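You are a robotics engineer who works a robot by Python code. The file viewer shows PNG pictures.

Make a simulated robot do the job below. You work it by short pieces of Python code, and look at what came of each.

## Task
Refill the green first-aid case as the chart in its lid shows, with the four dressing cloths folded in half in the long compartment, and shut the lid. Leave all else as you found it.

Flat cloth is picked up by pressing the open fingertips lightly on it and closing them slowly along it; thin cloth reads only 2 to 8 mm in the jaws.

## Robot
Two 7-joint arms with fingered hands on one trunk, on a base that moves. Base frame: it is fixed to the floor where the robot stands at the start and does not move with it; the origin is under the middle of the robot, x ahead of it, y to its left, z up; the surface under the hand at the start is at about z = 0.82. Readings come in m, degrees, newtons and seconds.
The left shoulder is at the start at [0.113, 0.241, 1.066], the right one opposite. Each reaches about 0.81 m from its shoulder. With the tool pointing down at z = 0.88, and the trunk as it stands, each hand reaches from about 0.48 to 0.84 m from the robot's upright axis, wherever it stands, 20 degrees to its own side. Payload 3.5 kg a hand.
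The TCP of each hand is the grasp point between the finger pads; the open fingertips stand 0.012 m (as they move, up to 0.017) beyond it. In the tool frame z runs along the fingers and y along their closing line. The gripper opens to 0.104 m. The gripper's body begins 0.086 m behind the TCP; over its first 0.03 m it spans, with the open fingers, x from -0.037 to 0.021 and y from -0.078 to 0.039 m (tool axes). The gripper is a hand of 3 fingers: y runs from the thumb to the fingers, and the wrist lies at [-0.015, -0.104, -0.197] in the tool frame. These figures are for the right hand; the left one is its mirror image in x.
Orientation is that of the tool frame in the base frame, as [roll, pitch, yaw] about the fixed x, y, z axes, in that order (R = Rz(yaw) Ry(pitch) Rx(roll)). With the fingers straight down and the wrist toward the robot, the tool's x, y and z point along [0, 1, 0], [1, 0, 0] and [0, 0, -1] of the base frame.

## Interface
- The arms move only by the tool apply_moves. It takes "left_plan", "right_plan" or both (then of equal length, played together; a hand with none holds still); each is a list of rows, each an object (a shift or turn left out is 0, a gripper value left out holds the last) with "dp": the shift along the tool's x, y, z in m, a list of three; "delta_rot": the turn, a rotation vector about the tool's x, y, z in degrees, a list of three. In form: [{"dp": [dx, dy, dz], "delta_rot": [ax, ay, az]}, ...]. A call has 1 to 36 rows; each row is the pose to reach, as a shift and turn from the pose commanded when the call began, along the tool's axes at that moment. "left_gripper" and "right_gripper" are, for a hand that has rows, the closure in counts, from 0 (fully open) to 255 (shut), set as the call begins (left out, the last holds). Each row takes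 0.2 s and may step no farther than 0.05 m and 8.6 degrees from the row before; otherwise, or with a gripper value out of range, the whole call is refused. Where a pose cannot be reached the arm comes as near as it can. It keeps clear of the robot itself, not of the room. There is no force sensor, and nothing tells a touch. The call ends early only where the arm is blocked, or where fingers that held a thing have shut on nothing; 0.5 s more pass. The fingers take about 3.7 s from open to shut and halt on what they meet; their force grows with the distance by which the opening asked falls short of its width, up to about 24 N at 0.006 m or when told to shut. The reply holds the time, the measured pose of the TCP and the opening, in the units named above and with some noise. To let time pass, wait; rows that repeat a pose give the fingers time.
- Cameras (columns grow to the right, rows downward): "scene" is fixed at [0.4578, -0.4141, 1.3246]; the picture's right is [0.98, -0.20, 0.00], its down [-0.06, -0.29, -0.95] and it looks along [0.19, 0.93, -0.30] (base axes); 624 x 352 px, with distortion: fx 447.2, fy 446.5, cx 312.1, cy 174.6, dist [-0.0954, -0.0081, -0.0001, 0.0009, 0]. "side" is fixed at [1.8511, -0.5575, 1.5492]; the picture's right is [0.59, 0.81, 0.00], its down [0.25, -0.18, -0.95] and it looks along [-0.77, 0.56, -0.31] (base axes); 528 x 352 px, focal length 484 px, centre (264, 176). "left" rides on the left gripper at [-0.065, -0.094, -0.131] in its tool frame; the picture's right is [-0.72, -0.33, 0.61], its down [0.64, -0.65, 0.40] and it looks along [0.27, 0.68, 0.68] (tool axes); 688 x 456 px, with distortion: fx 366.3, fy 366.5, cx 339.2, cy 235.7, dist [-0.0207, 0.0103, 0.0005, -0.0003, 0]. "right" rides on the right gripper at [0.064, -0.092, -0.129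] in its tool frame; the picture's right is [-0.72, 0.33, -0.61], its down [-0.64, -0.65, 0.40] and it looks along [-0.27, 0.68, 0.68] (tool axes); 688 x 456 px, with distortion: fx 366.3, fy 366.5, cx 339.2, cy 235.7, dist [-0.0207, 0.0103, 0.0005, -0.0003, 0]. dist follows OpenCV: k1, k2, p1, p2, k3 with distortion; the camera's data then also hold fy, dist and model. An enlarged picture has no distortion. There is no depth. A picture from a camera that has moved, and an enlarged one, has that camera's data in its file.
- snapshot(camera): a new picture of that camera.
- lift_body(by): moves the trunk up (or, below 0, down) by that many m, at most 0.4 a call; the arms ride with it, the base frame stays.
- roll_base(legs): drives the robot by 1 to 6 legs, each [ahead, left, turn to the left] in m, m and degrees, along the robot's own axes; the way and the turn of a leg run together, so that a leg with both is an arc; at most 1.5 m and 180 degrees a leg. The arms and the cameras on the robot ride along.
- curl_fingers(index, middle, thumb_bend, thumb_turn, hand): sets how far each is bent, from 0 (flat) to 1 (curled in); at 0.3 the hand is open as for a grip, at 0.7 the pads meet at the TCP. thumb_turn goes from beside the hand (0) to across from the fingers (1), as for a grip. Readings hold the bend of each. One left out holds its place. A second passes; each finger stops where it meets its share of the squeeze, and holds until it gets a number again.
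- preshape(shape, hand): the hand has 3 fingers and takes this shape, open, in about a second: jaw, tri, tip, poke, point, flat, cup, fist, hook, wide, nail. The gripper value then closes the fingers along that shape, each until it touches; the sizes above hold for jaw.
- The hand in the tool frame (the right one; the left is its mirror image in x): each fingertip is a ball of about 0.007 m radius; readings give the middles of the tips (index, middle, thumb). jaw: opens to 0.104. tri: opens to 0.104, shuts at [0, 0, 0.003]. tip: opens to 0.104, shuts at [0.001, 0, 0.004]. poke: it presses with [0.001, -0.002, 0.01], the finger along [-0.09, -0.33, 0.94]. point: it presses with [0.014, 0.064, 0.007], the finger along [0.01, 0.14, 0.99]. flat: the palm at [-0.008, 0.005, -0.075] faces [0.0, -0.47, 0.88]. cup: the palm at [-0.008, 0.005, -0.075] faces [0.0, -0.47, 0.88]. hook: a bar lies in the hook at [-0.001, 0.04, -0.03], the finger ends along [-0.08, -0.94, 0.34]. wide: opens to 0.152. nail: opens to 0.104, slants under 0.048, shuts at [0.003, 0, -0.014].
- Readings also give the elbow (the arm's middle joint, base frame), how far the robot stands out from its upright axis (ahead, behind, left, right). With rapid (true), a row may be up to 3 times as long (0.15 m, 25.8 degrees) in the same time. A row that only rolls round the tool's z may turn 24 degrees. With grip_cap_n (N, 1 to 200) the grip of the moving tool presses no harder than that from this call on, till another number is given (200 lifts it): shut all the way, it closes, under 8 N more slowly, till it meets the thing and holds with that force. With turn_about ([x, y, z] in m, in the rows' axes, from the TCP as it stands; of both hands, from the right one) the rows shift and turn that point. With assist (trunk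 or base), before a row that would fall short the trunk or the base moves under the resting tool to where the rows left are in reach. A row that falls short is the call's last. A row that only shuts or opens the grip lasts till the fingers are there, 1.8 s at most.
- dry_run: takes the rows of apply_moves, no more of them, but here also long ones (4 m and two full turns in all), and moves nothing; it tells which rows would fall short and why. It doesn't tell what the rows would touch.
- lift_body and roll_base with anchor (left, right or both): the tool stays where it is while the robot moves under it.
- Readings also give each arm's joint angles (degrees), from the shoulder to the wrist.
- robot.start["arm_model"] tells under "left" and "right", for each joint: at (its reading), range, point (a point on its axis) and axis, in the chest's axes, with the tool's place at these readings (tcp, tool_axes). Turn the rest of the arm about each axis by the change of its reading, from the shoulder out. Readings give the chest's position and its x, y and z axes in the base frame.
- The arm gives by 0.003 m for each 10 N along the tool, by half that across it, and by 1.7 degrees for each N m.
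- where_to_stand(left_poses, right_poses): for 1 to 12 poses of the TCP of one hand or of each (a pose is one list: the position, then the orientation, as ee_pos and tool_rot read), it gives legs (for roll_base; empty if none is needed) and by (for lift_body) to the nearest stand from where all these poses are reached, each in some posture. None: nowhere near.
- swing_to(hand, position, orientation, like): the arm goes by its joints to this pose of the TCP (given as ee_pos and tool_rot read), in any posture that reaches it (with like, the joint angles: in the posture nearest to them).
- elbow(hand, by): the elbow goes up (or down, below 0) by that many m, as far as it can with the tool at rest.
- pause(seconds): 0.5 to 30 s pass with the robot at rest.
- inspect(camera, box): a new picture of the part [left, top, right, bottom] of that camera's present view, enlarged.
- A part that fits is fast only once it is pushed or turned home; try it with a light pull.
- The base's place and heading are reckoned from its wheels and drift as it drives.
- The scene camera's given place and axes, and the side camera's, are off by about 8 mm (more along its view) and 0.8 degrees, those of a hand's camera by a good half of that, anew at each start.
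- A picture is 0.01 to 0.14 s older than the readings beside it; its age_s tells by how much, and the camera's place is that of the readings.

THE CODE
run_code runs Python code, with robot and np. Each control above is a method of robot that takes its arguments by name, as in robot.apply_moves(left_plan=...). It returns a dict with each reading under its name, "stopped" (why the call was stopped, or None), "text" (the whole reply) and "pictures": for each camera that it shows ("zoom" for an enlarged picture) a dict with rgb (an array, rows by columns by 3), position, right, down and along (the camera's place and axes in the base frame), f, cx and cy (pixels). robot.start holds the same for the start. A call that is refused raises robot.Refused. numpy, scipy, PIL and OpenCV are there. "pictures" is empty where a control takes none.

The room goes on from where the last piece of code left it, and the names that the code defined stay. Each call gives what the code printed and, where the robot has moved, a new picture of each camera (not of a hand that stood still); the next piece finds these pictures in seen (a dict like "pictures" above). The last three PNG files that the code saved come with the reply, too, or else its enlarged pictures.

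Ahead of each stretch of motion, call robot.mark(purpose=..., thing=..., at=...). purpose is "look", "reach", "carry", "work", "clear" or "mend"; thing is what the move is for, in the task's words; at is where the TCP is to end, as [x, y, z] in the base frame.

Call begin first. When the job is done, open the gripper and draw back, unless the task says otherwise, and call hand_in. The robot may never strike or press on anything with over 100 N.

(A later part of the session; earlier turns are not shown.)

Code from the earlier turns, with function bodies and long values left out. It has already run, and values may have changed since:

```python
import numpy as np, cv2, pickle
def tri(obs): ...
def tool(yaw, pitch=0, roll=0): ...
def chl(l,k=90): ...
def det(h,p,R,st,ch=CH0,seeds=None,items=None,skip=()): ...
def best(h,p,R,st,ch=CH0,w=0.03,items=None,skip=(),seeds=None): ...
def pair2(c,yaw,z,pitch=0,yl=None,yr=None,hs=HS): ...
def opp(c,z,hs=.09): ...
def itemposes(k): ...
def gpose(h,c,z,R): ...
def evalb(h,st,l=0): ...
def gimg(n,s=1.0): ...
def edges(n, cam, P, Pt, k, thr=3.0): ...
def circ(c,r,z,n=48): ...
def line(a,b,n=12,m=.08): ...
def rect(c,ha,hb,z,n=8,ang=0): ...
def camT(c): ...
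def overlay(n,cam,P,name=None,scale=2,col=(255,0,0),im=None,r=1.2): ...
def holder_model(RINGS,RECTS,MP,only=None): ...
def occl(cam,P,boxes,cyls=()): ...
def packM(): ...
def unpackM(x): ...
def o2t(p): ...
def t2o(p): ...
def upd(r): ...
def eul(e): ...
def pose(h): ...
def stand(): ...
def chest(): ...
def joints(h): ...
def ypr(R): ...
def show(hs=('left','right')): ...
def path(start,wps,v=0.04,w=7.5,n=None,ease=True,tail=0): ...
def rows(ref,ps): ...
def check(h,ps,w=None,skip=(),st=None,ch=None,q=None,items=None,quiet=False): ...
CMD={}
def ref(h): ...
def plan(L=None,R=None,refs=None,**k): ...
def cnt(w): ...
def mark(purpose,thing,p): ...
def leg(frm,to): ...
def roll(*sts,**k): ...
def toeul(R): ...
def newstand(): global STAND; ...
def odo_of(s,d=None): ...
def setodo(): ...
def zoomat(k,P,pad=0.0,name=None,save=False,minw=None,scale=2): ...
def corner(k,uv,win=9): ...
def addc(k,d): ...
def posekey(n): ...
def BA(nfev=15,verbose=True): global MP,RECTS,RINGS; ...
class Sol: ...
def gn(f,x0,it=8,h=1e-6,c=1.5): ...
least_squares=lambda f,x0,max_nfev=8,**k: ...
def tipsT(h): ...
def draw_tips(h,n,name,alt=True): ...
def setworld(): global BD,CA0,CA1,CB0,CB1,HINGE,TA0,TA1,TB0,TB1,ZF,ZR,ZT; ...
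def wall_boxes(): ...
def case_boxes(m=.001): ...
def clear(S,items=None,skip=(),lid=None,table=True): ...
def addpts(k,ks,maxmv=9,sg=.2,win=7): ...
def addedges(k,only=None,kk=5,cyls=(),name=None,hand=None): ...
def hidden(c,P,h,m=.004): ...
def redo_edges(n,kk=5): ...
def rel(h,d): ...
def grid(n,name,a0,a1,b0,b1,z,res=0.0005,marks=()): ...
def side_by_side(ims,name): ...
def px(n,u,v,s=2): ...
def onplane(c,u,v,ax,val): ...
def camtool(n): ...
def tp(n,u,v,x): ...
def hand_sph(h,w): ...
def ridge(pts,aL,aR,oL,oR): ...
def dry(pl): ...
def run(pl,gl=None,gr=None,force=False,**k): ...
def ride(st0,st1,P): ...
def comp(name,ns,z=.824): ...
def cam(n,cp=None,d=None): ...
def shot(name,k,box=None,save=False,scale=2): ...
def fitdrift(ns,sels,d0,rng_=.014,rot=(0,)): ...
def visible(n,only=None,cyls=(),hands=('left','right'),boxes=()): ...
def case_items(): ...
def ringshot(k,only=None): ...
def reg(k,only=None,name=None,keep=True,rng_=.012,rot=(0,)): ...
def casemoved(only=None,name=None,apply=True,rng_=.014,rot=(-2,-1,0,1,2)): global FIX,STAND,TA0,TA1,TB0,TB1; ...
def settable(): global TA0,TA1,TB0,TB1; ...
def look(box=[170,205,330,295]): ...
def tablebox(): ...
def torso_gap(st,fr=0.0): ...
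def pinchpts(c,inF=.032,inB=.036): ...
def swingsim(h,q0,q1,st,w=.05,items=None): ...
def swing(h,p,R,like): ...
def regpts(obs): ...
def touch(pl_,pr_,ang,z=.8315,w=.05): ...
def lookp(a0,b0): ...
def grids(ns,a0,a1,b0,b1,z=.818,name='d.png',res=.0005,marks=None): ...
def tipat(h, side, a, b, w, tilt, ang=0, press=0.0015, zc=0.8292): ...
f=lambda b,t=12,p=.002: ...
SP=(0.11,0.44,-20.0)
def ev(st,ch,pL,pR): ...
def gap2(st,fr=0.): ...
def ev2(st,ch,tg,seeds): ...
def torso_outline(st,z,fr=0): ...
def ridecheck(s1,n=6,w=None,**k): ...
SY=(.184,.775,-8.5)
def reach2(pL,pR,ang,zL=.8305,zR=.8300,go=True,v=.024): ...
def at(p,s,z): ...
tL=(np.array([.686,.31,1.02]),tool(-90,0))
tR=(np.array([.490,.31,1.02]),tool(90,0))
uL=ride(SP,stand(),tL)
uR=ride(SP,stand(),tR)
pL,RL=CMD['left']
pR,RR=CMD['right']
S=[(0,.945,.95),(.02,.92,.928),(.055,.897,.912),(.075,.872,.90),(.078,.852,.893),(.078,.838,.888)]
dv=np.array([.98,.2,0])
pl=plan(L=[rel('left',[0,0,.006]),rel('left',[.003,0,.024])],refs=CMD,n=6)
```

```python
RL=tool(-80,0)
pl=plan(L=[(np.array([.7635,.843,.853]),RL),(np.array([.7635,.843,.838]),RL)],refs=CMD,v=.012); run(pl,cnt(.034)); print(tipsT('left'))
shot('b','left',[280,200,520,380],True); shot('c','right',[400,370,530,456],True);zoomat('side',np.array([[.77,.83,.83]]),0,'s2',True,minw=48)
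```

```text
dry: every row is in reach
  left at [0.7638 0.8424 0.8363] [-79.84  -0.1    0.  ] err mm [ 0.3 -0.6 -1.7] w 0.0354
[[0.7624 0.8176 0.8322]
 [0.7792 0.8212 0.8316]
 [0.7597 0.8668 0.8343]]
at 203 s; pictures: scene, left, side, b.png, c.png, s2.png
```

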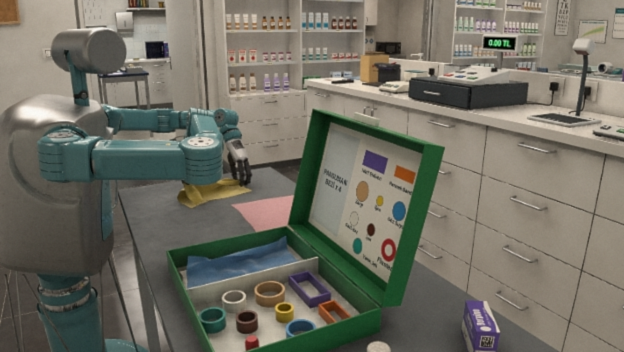

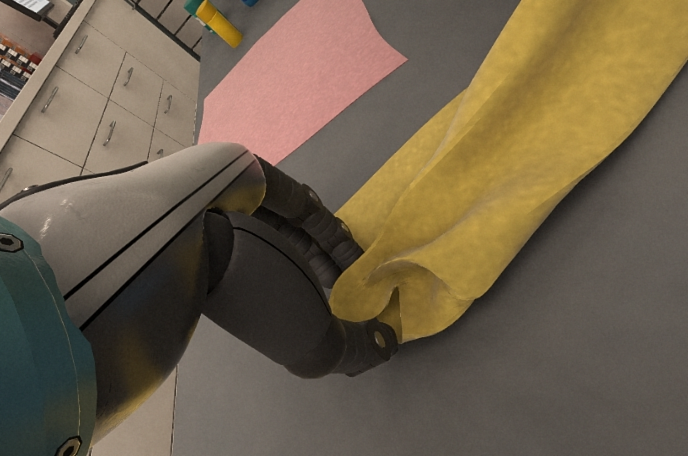

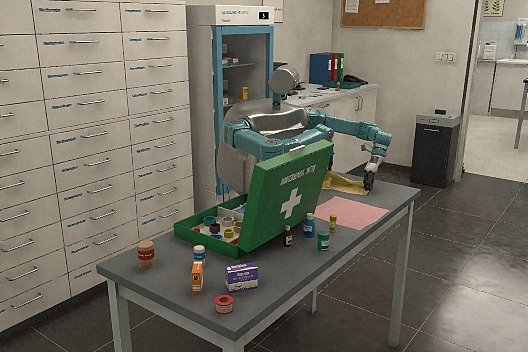

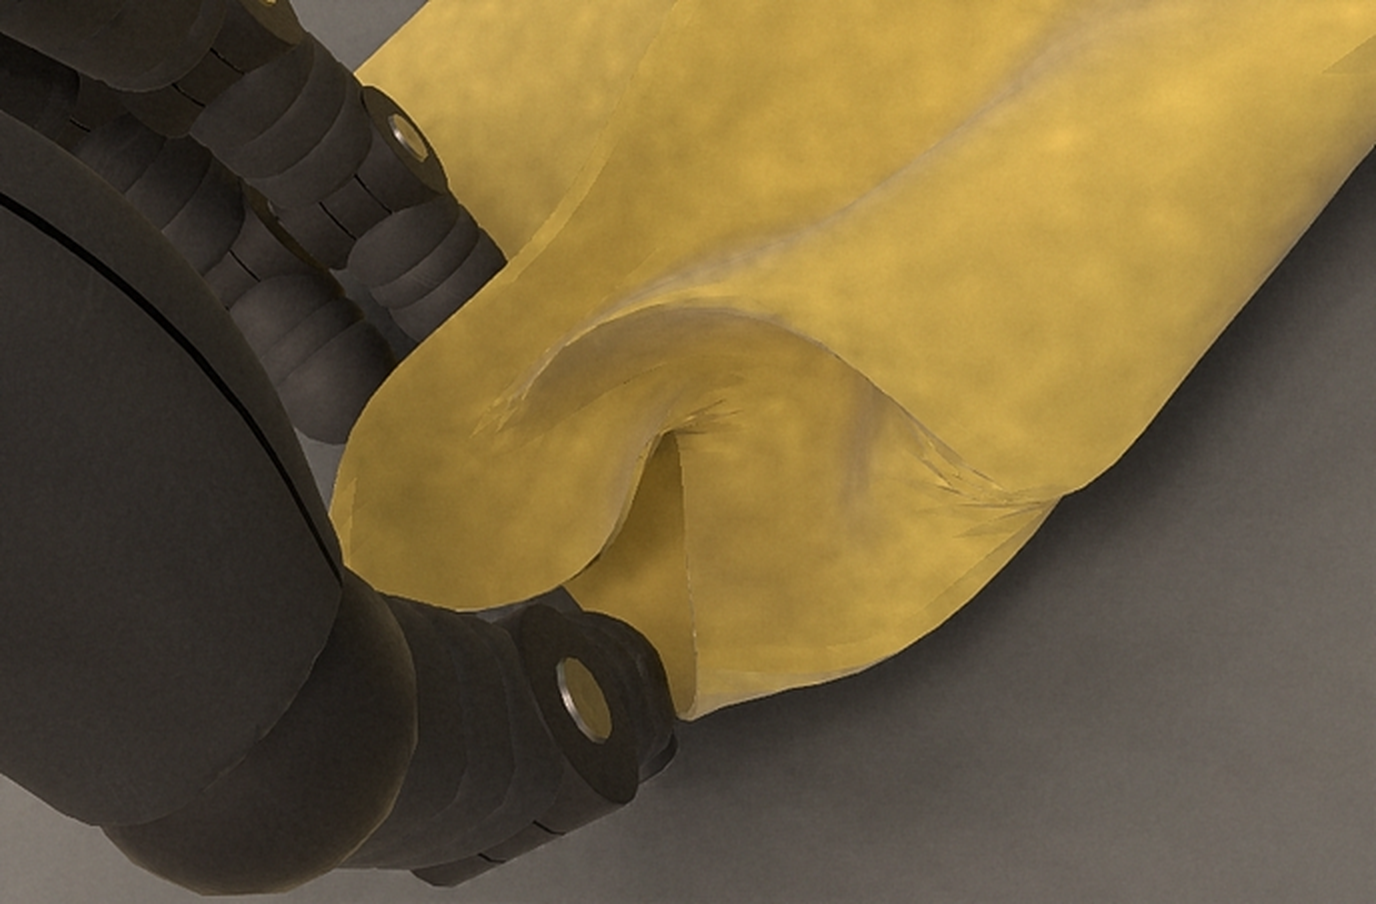

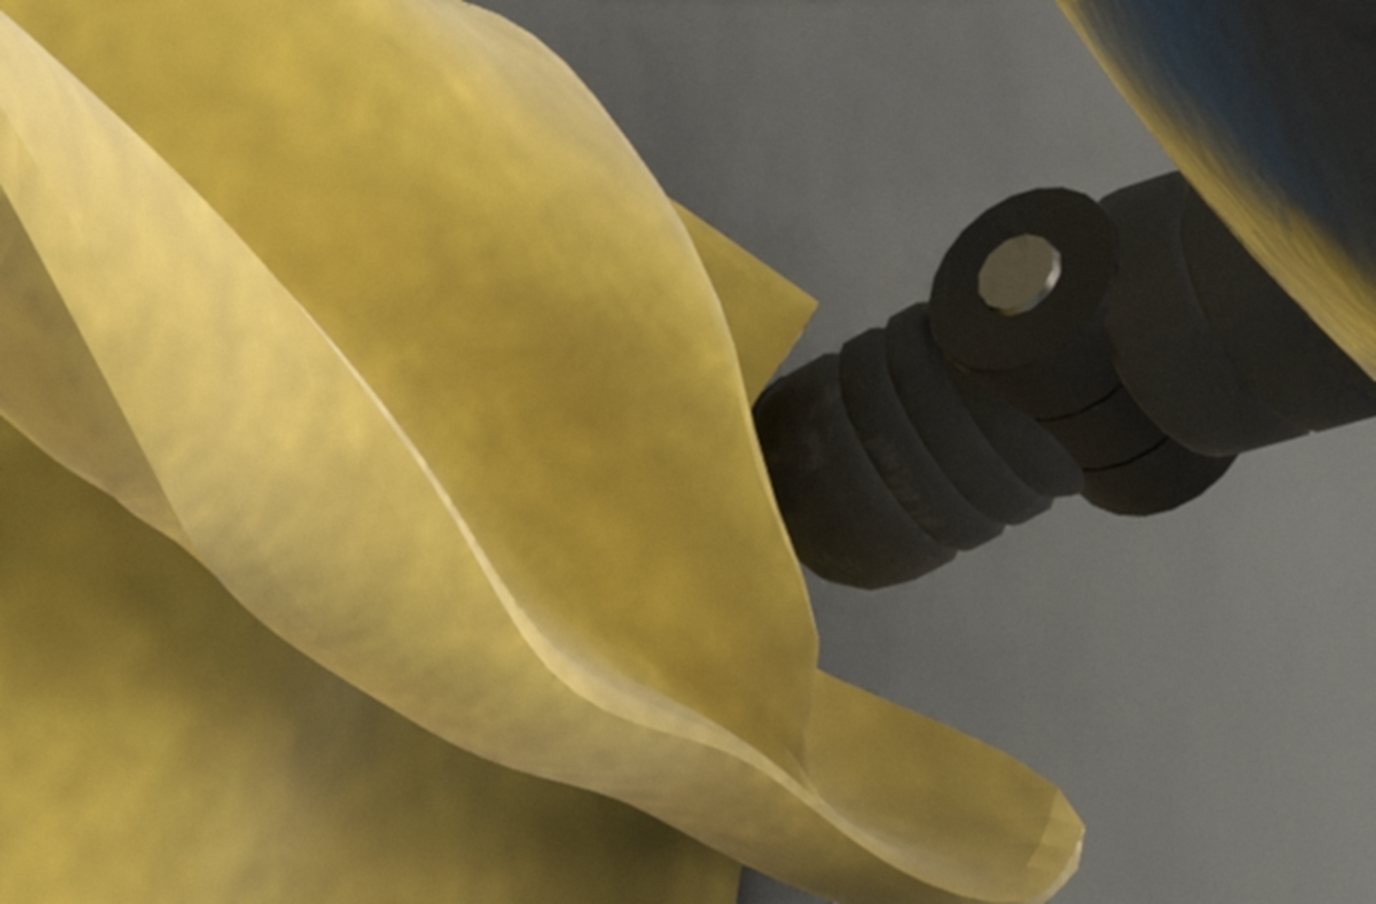

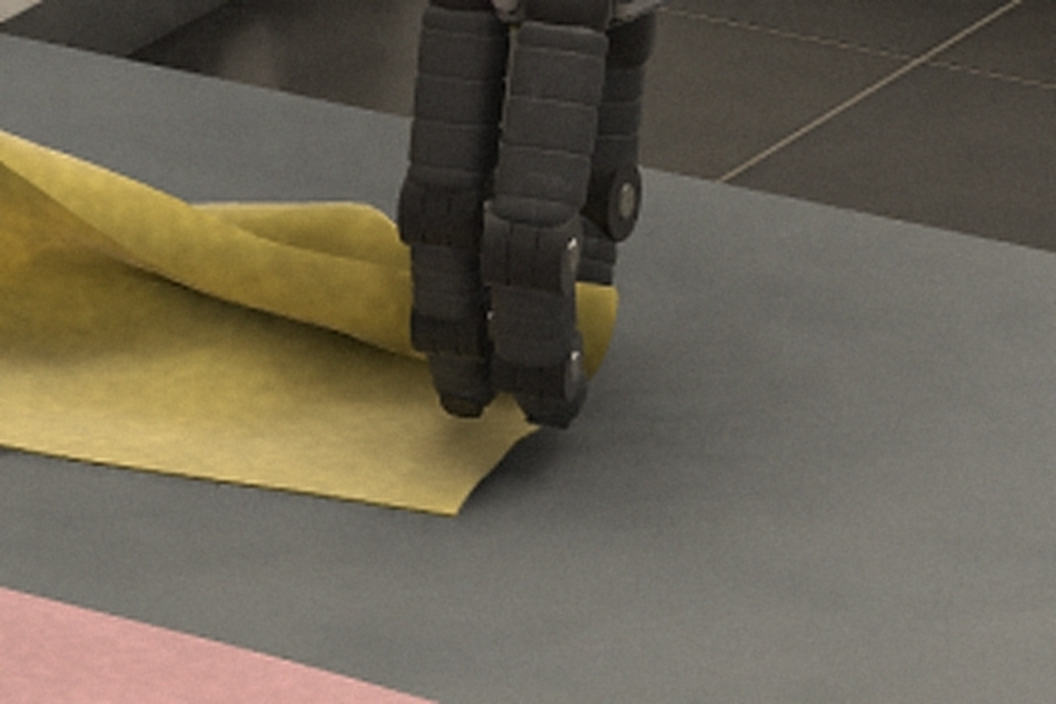

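```python
pl=plan(L=[rel('left',[-.002,-.001,.003])],refs=CMD,n=2,ease=False,tail=7); run(pl,255,grip_cap_n=10); show()
shot('b','left',[280,200,520,380],True); zoomat('side',np.array([[.77,.83,.83]]),0,'s2',True,minw=48)
```

```text
dry: every row is in reach
  left at [0.7622 0.8415 0.8397] [-79.74  -0.1    0.  ] err mm [ 0.7 -0.5 -1.3] w 0.0
t 205.6 stand [ 0.1851  0.7702 -8.4389] chest [0.0934 0.0013 1.0713]
  left [0.7622 0.8415 0.8397] [-79.74  -0.1    0.  ] w 0.0 q [88.0, 46.8, -71.4, 96.4, 94.9, -63.6, -27.0] tips [[-0.0055, 0.0023, 0.0033], [0.0112, -0.0006, 0.0041], [0.0005, -0.0114, 0.0044]]
  right [0.5752 0.7804 0.8856] [101.66  -0.3    0.1 ] w 0.0 q [100.7, 17.0, -82.0, 108.0, 101.1, -63.2, -21.7] tips [[0.0044, 0.0034, 0.0038], [-0.0095, 0.0021, 0.0051], [-0.0001, -0.0089, 0.0032]]
at 206 s; pictures: scene, left, side, b.png, s2.png
```

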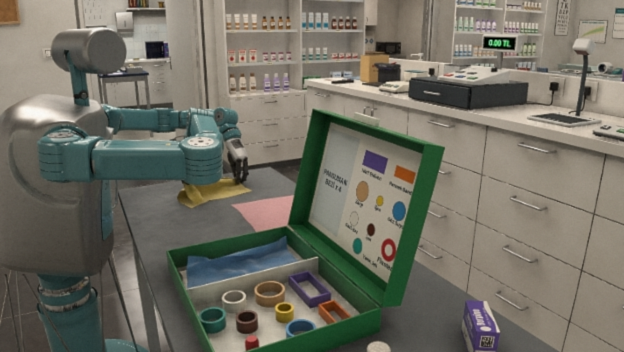

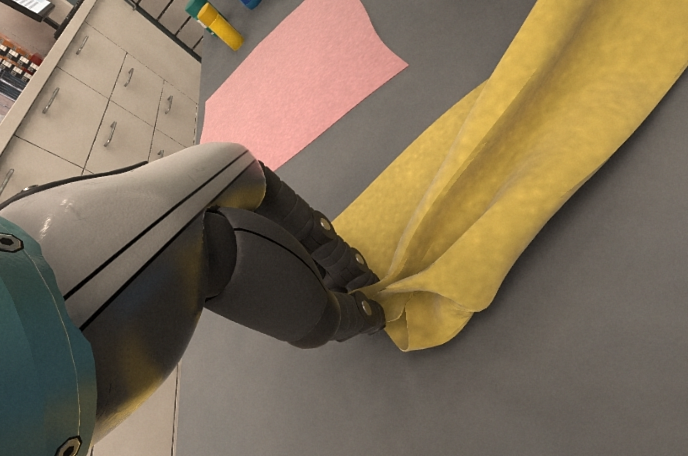

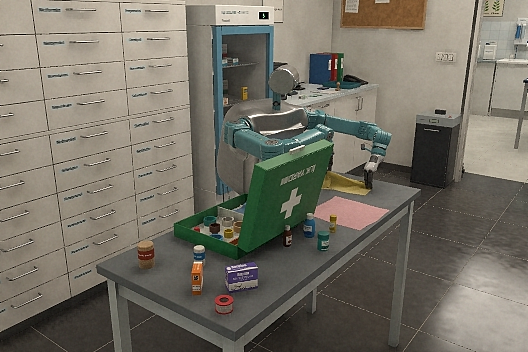

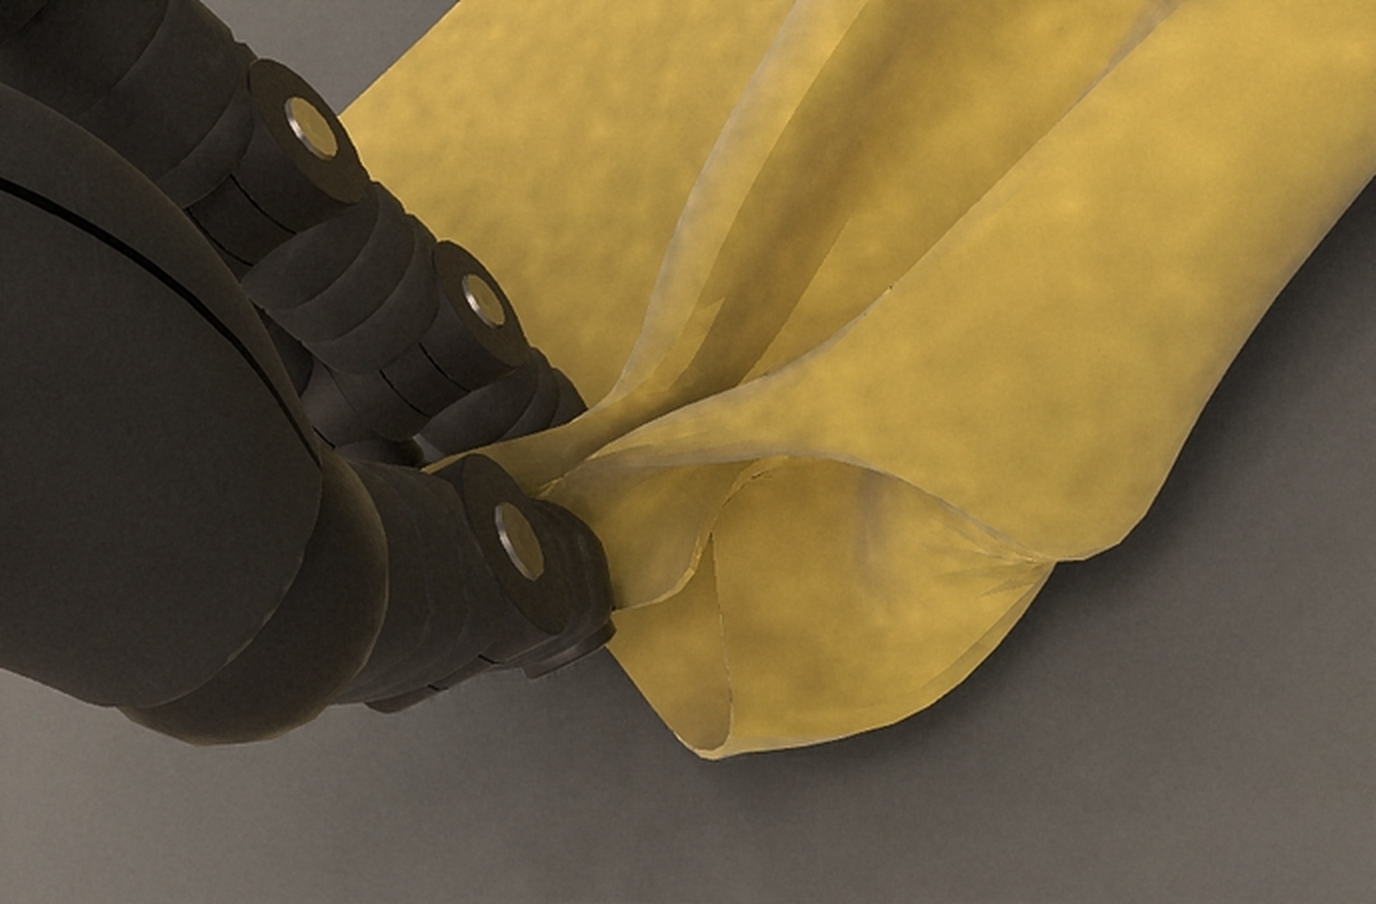

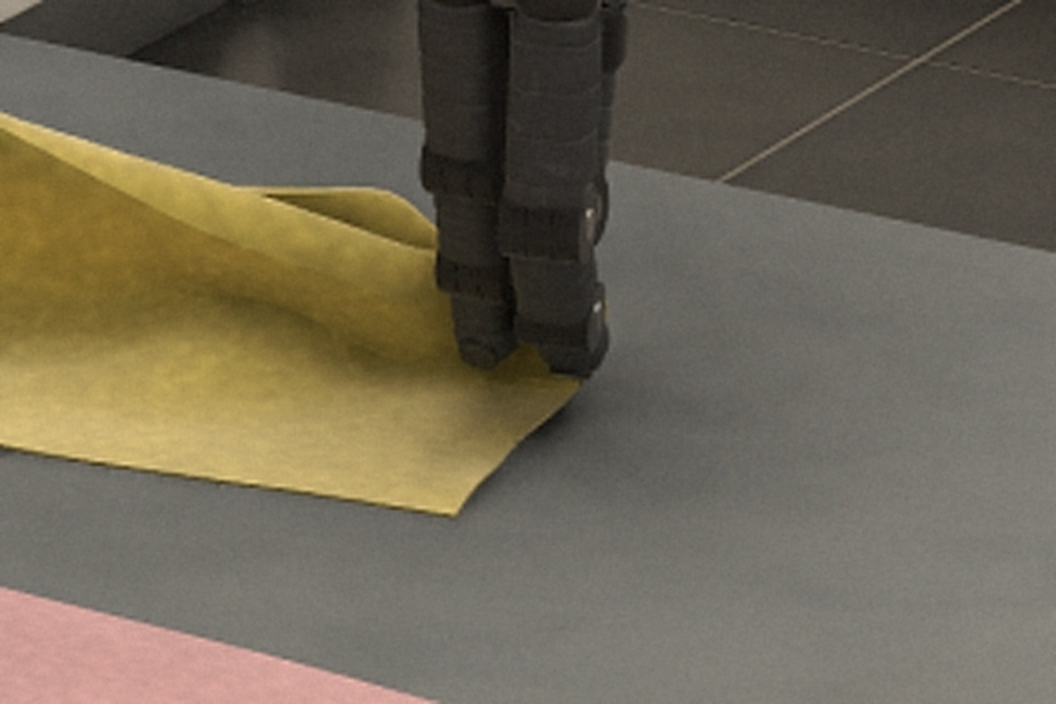

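```python
import inspect as _I
show()
print(CMD)
```

```text
t 205.6 stand [ 0.1851  0.7702 -8.4389] chest [0.0934 0.0013 1.0713]
  left [0.7622 0.8415 0.8397] [-79.74  -0.1    0.  ] w 0.0 q [88.0, 46.8, -71.4, 96.4, 94.9, -63.6, -27.0] tips [[-0.0055, 0.0023, 0.0033], [0.0112, -0.0006, 0.0041], [0.0005, -0.0114, 0.0044]]
  right [0.5752 0.7804 0.8856] [101.66  -0.3    0.1 ] w 0.0 q [100.7, 17.0, -82.0, 108.0, 101.1, -63.2, -21.7] tips [[0.0044, 0.0034, 0.0038], [-0.0095, 0.0021, 0.0051], [-0.0001, -0.0089, 0.0032]]
{'right': (array([0.5748, 0.7809, 0.888 ]), array([[-0.9797, -0.2004, -0.    ],
       [-0.2004,  0.9797, -0.    ],
       [-0.    ,  0.    , -1.    ]])), 'left': (array([0.7615, 0.842 , 0.841 ]), array([[ 0.9848,  0.1736,  0.    ],
       [ 0.1736, -0.9848,  0.    ],
       [-0.    ,  0.    , -1.    ]]))}
at 206 s; pictures: none, as the robot has not moved
```

```python
shot('b','left',None,True); shot('c','right',None,True); zoomat('scene',np.array([[.55,.65,.82],[.8,.9,.92],[.55,.9,.82],[.8,.65,.82]]),15,'a',True)
print(SP,SY)
```

```text
(0.11, 0.44, -20.0) (0.184, 0.775, -8.5)
at 206 s; pictures: b.png, c.png, a.png
```

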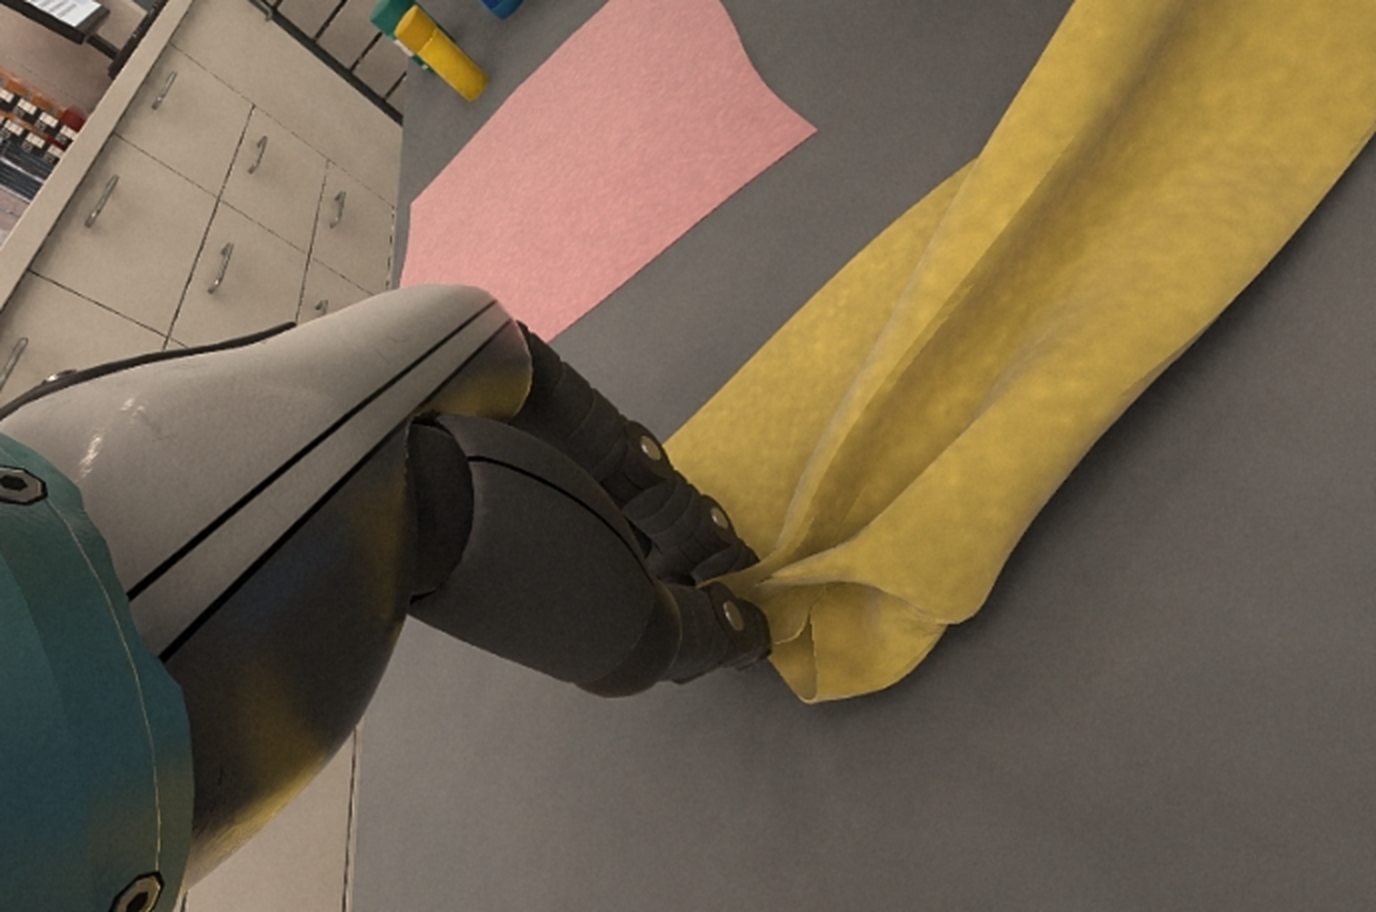

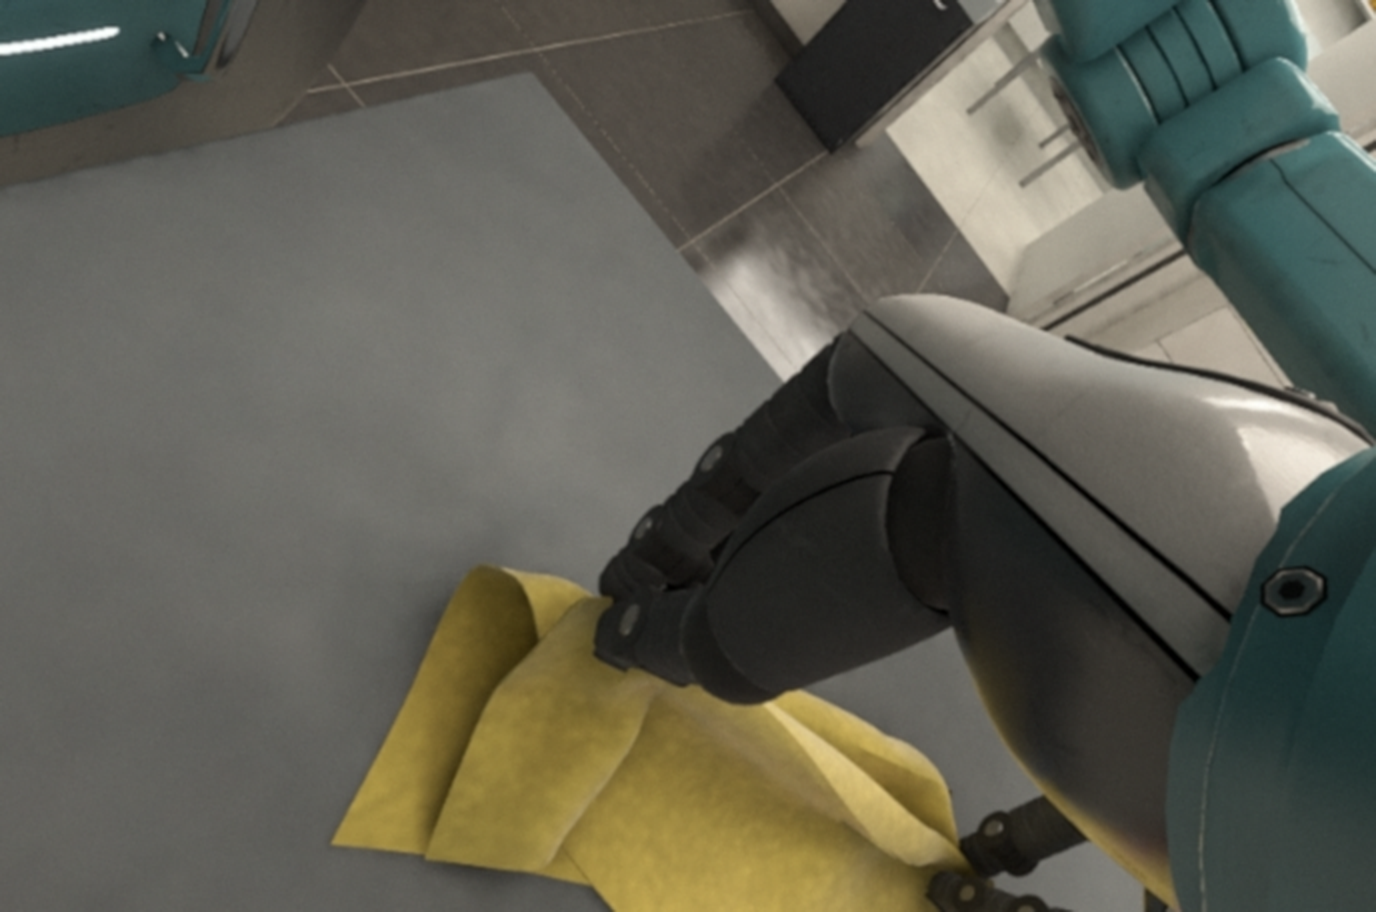

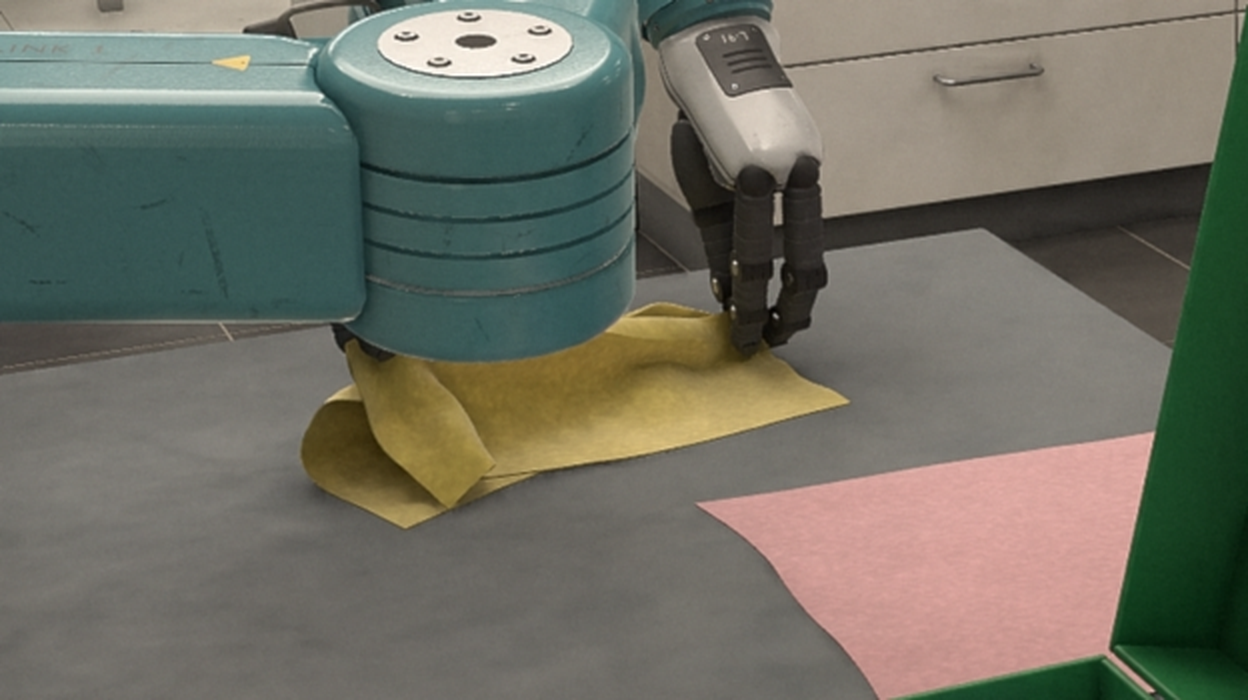

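```python
st=stand()
tL=(np.array([.692,.31,1.03]),tool(-90)); tR=(np.array([.492,.31,1.03]),tool(90))
cL=ride(SP,st,tL); cR=ride(SP,st,tR); print(cL[0],cR[0])
mid_L=(np.array([.765,.838,.915]),tool(-80)); mid_R=(np.array([.573,.785,.92]),tool(101.5))
print(np.linalg.norm(mid_L[0]-mid_R[0]), np.linalg.norm(CMD['left'][0]-CMD['right'][0]))
pl=plan(L=[mid_L],R=[mid_R],refs=CMD,v=.014)
for h in pl: check(h,pl[h][1],skip=('table',))
mark('carry','yellow dressing cloth',mid_L[0])
run(pl); show()
shot('b','left',None,True); shot('c','right',None,True); zoomat('scene',np.array([[.55,.65,.82],[.8,.9,.95],[.55,.9,.82],[.8,.65,.82]]),15,'a',True)
```

```text
[0.7813 0.7594 1.03  ] [0.5854 0.7193 1.03  ]
0.19924356953236913 0.20194652113870304
  left: n=7 ikerr=0.0000 margin=(43, 6) hand=(0.4245, 'lid', 6) arm=(0.5351, 'lid', 6) self=(0.084, 5) qend=[ 96.  45. -68.  95.  99. -72. -24.]
  right: n=7 ikerr=0.0000 margin=(36, 0) hand=(0.3047, 'lid', 0) arm=(0.1301, 'case', 0) self=(0.041, 6) qend=[103.  16. -78. 107. 104. -66. -20.]
  dry: every row is in reach
  left at [0.7659 0.8377 0.9139] [-79.74  -0.1    0.  ] err mm [ 0.9 -0.3 -1.1] w 0.0
  right at [0.5733 0.7842 0.9177] [101.66  -0.3    0.1 ] err mm [ 0.3 -0.8 -2.3] w 0.0
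t 207.5 stand [ 0.1851  0.7702 -8.4389] chest [0.0934 0.0013 1.0712]
  left [0.7659 0.8377 0.9139] [-79.74  -0.1    0.  ] w 0.0 q [96.3, 45.1, -68.9, 94.8, 99.4, -71.2, -23.9] tips [[-0.0055, 0.0023, 0.0033], [0.0112, -0.0006, 0.0041], [0.0005, -0.0114, 0.0044]]
  right [0.5733 0.7842 0.9177] [101.66  -0.3    0.1 ] w 0.0 q [103.6, 15.9, -79.0, 107.3, 104.0, -65.8, -20.1] tips [[0.0044, 0.0034, 0.0038], [-0.0095, 0.0021, 0.0051], [-0.0001, -0.0089, 0.0032]]
at 209 s; pictures: scene, right, left, side, b.png, c.png, a.png
```

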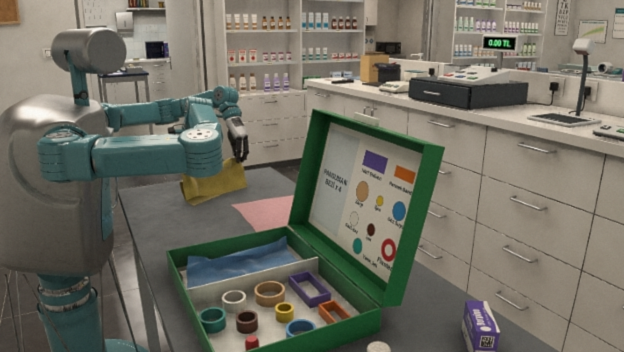

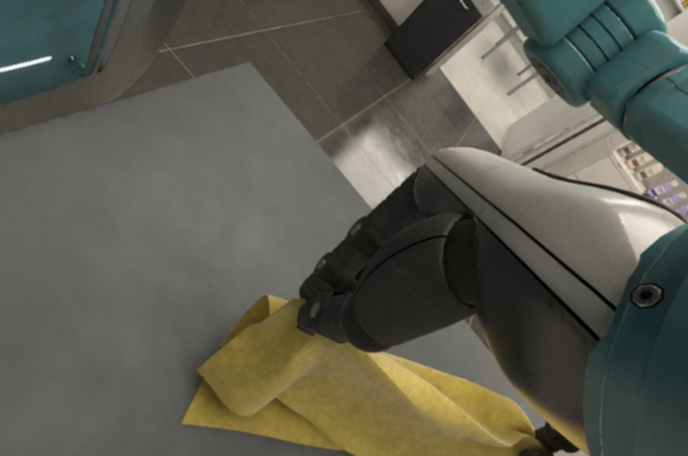

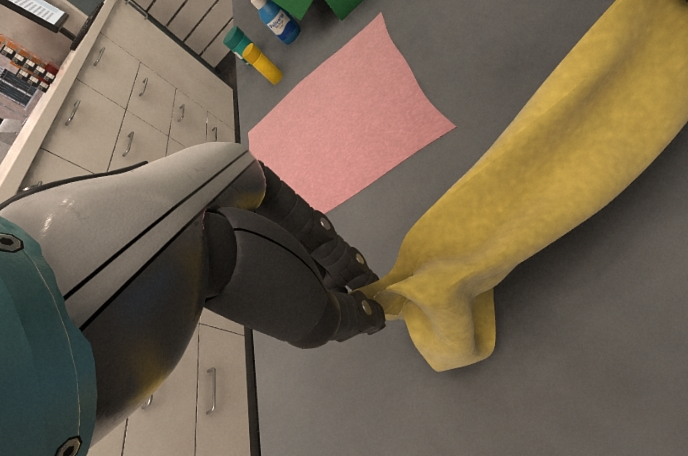

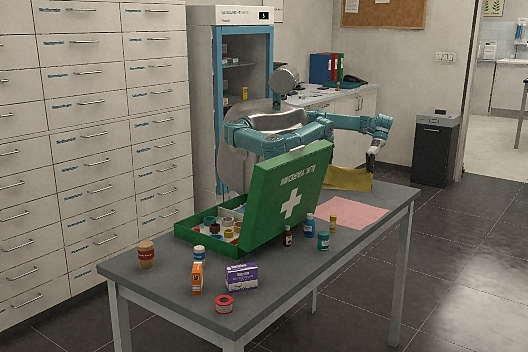

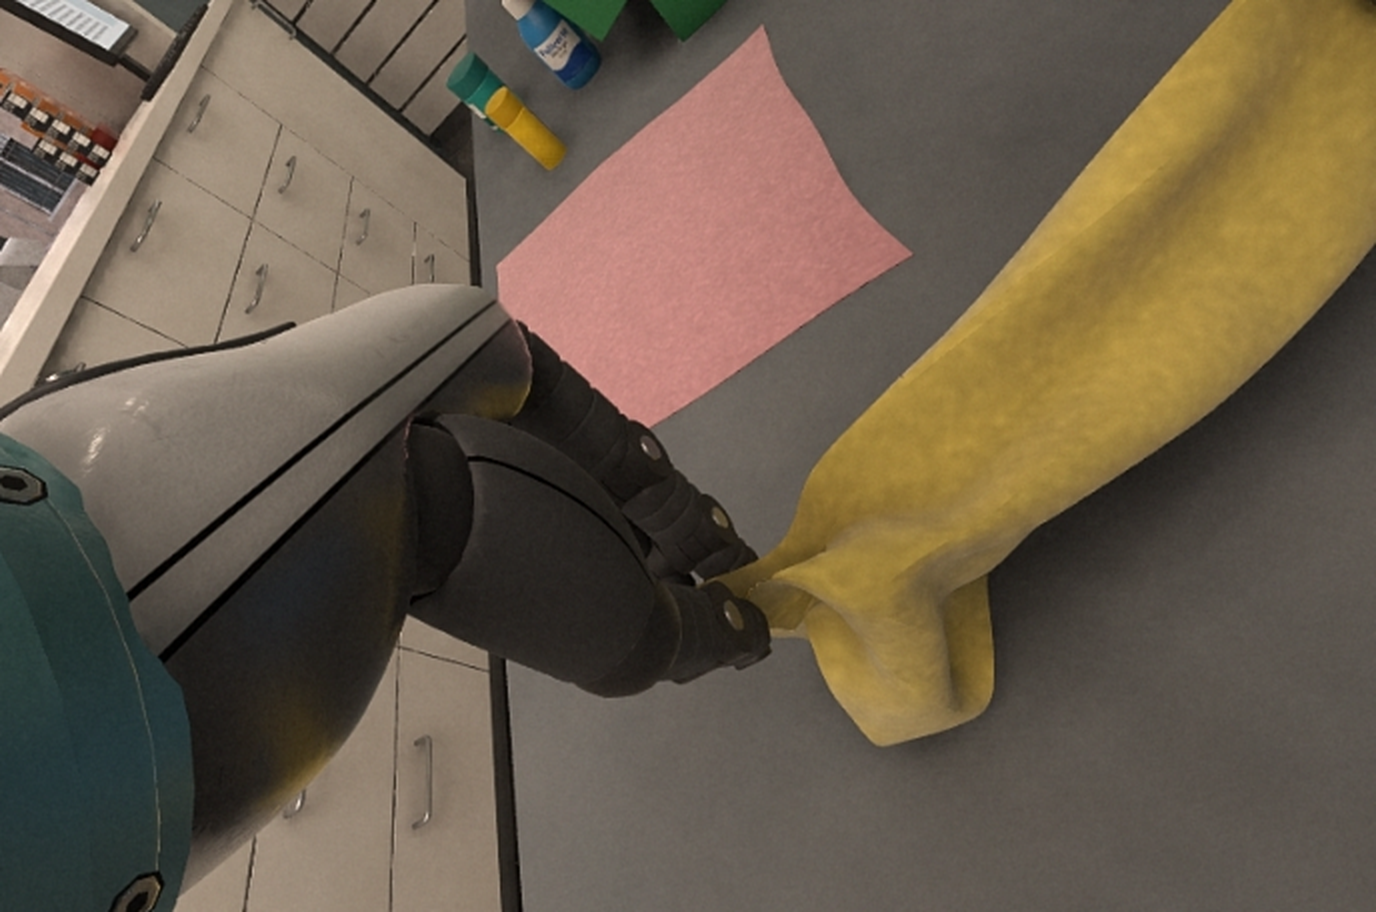

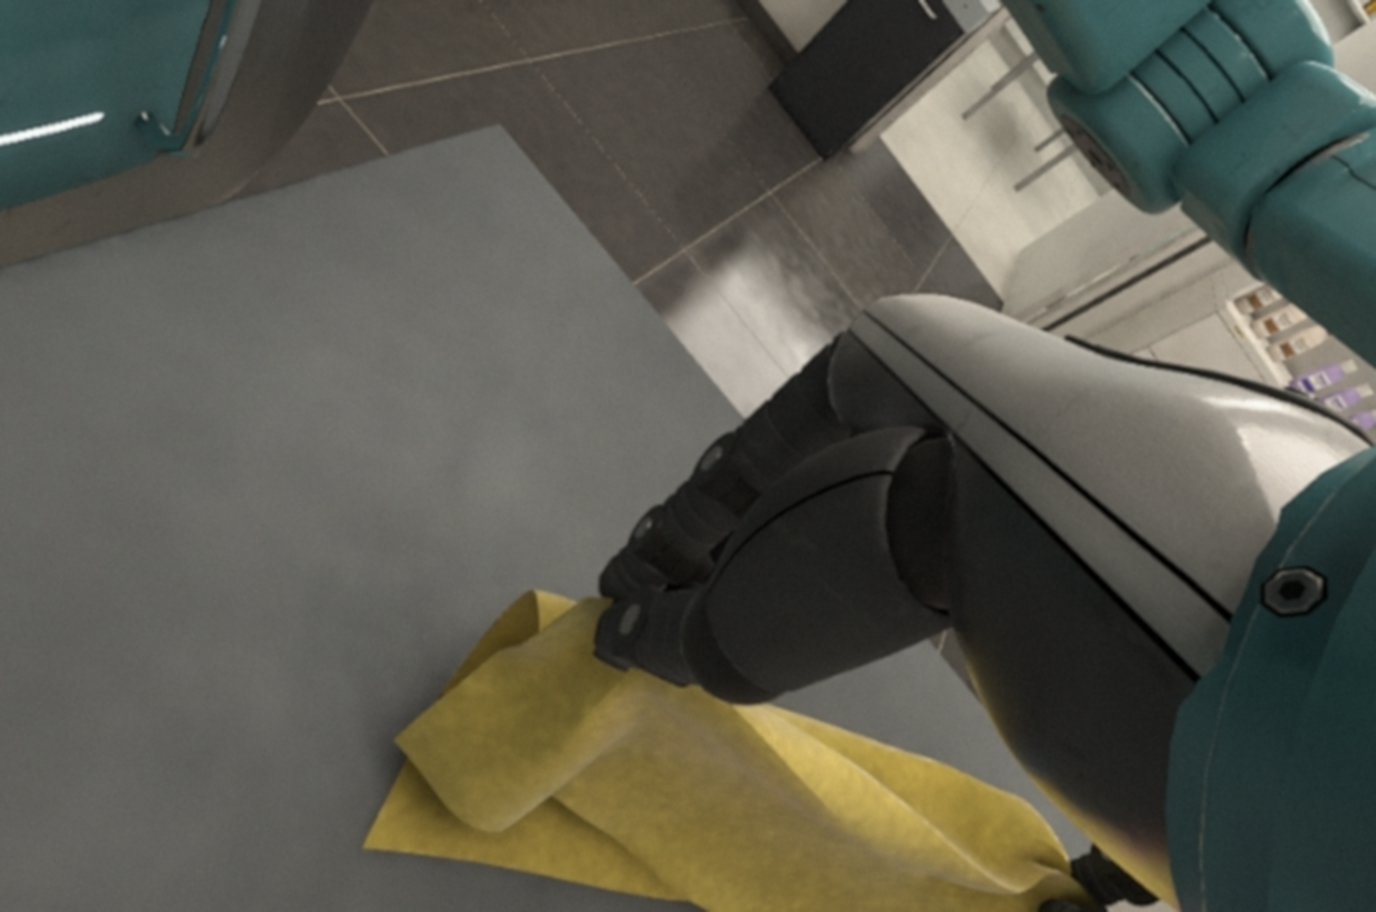

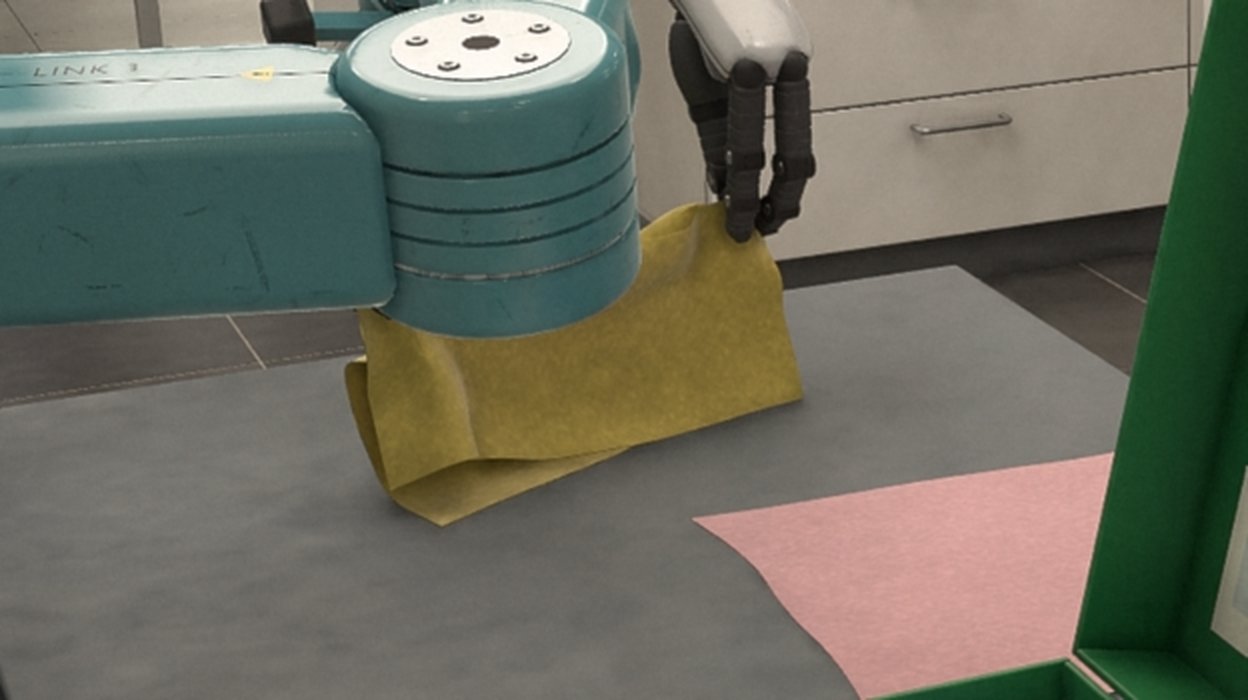

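```python
pl=plan(L=[(np.array([.772,.815,.985]),tool(-79)),cL],R=[(np.array([.578,.767,.985]),tool(101.5)),cR],refs=CMD,v=.02)
for h in pl: check(h,pl[h][1],skip=('table',))
mark('carry','yellow dressing cloth',cL[0])
run(pl); show()
shot('b','left',None,True); zoomat('side',np.array([[.55,.65,.82],[.8,.9,1.05],[.55,.9,.82],[.8,.65,.82]]),10,'c',True); zoomat('scene',np.array([[.55,.65,.82],[.8,.85,1.05],[.55,.85,.82],[.8,.65,.82]]),15,'a',True)
```

```text
left: n=9 ikerr=0.0000 margin=(35, 5) hand=(0.3459, 'lid', 8) arm=(0.4632, 'lid', 8) self=(0.058, 8) qend=[111.  28. -68.  78. 101. -80. -17.]
  right: n=9 ikerr=0.0000 margin=(35, 8) hand=(0.267, 'lid', 8) arm=(0.1508, 'case', 0) self=(0.041, 0) qend=[111.  23. -66. 103. 118. -80. -24.]
  dry: every row is in reach
  left at [0.7823 0.7588 1.0288] [-78.34   0.1    0.2 ] err mm [ 1.  -0.6 -1.2] w 0.0
  right at [0.5855 0.7189 1.0275] [101.66  -0.3    0.1 ] err mm [ 0.1 -0.5 -2.5] w 0.0
t 211.5 stand [ 0.1851  0.7702 -8.4389] chest [0.0938 0.0013 1.0702]
  left [0.7823 0.7588 1.0288] [-78.34   0.1    0.2 ] w 0.0 q [111.1, 27.6, -67.5, 77.7, 101.1, -80.2, -17.1] tips [[-0.0055, 0.0023, 0.0033], [0.0112, -0.0006, 0.0041], [0.0005, -0.0114, 0.0044]]
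  right [0.5855 0.7189 1.0275] [101.66  -0.3    0.1 ] w 0.0 q [113.0, 23.3, -68.5, 102.7, 119.3, -78.8, -25.1] tips [[0.0044, 0.0034, 0.0038], [-0.0095, 0.0021, 0.0051], [-0.0001, -0.0089, 0.0032]]
at 213 s; pictures: scene, right, left, side, b.png, c.png, a.png
```

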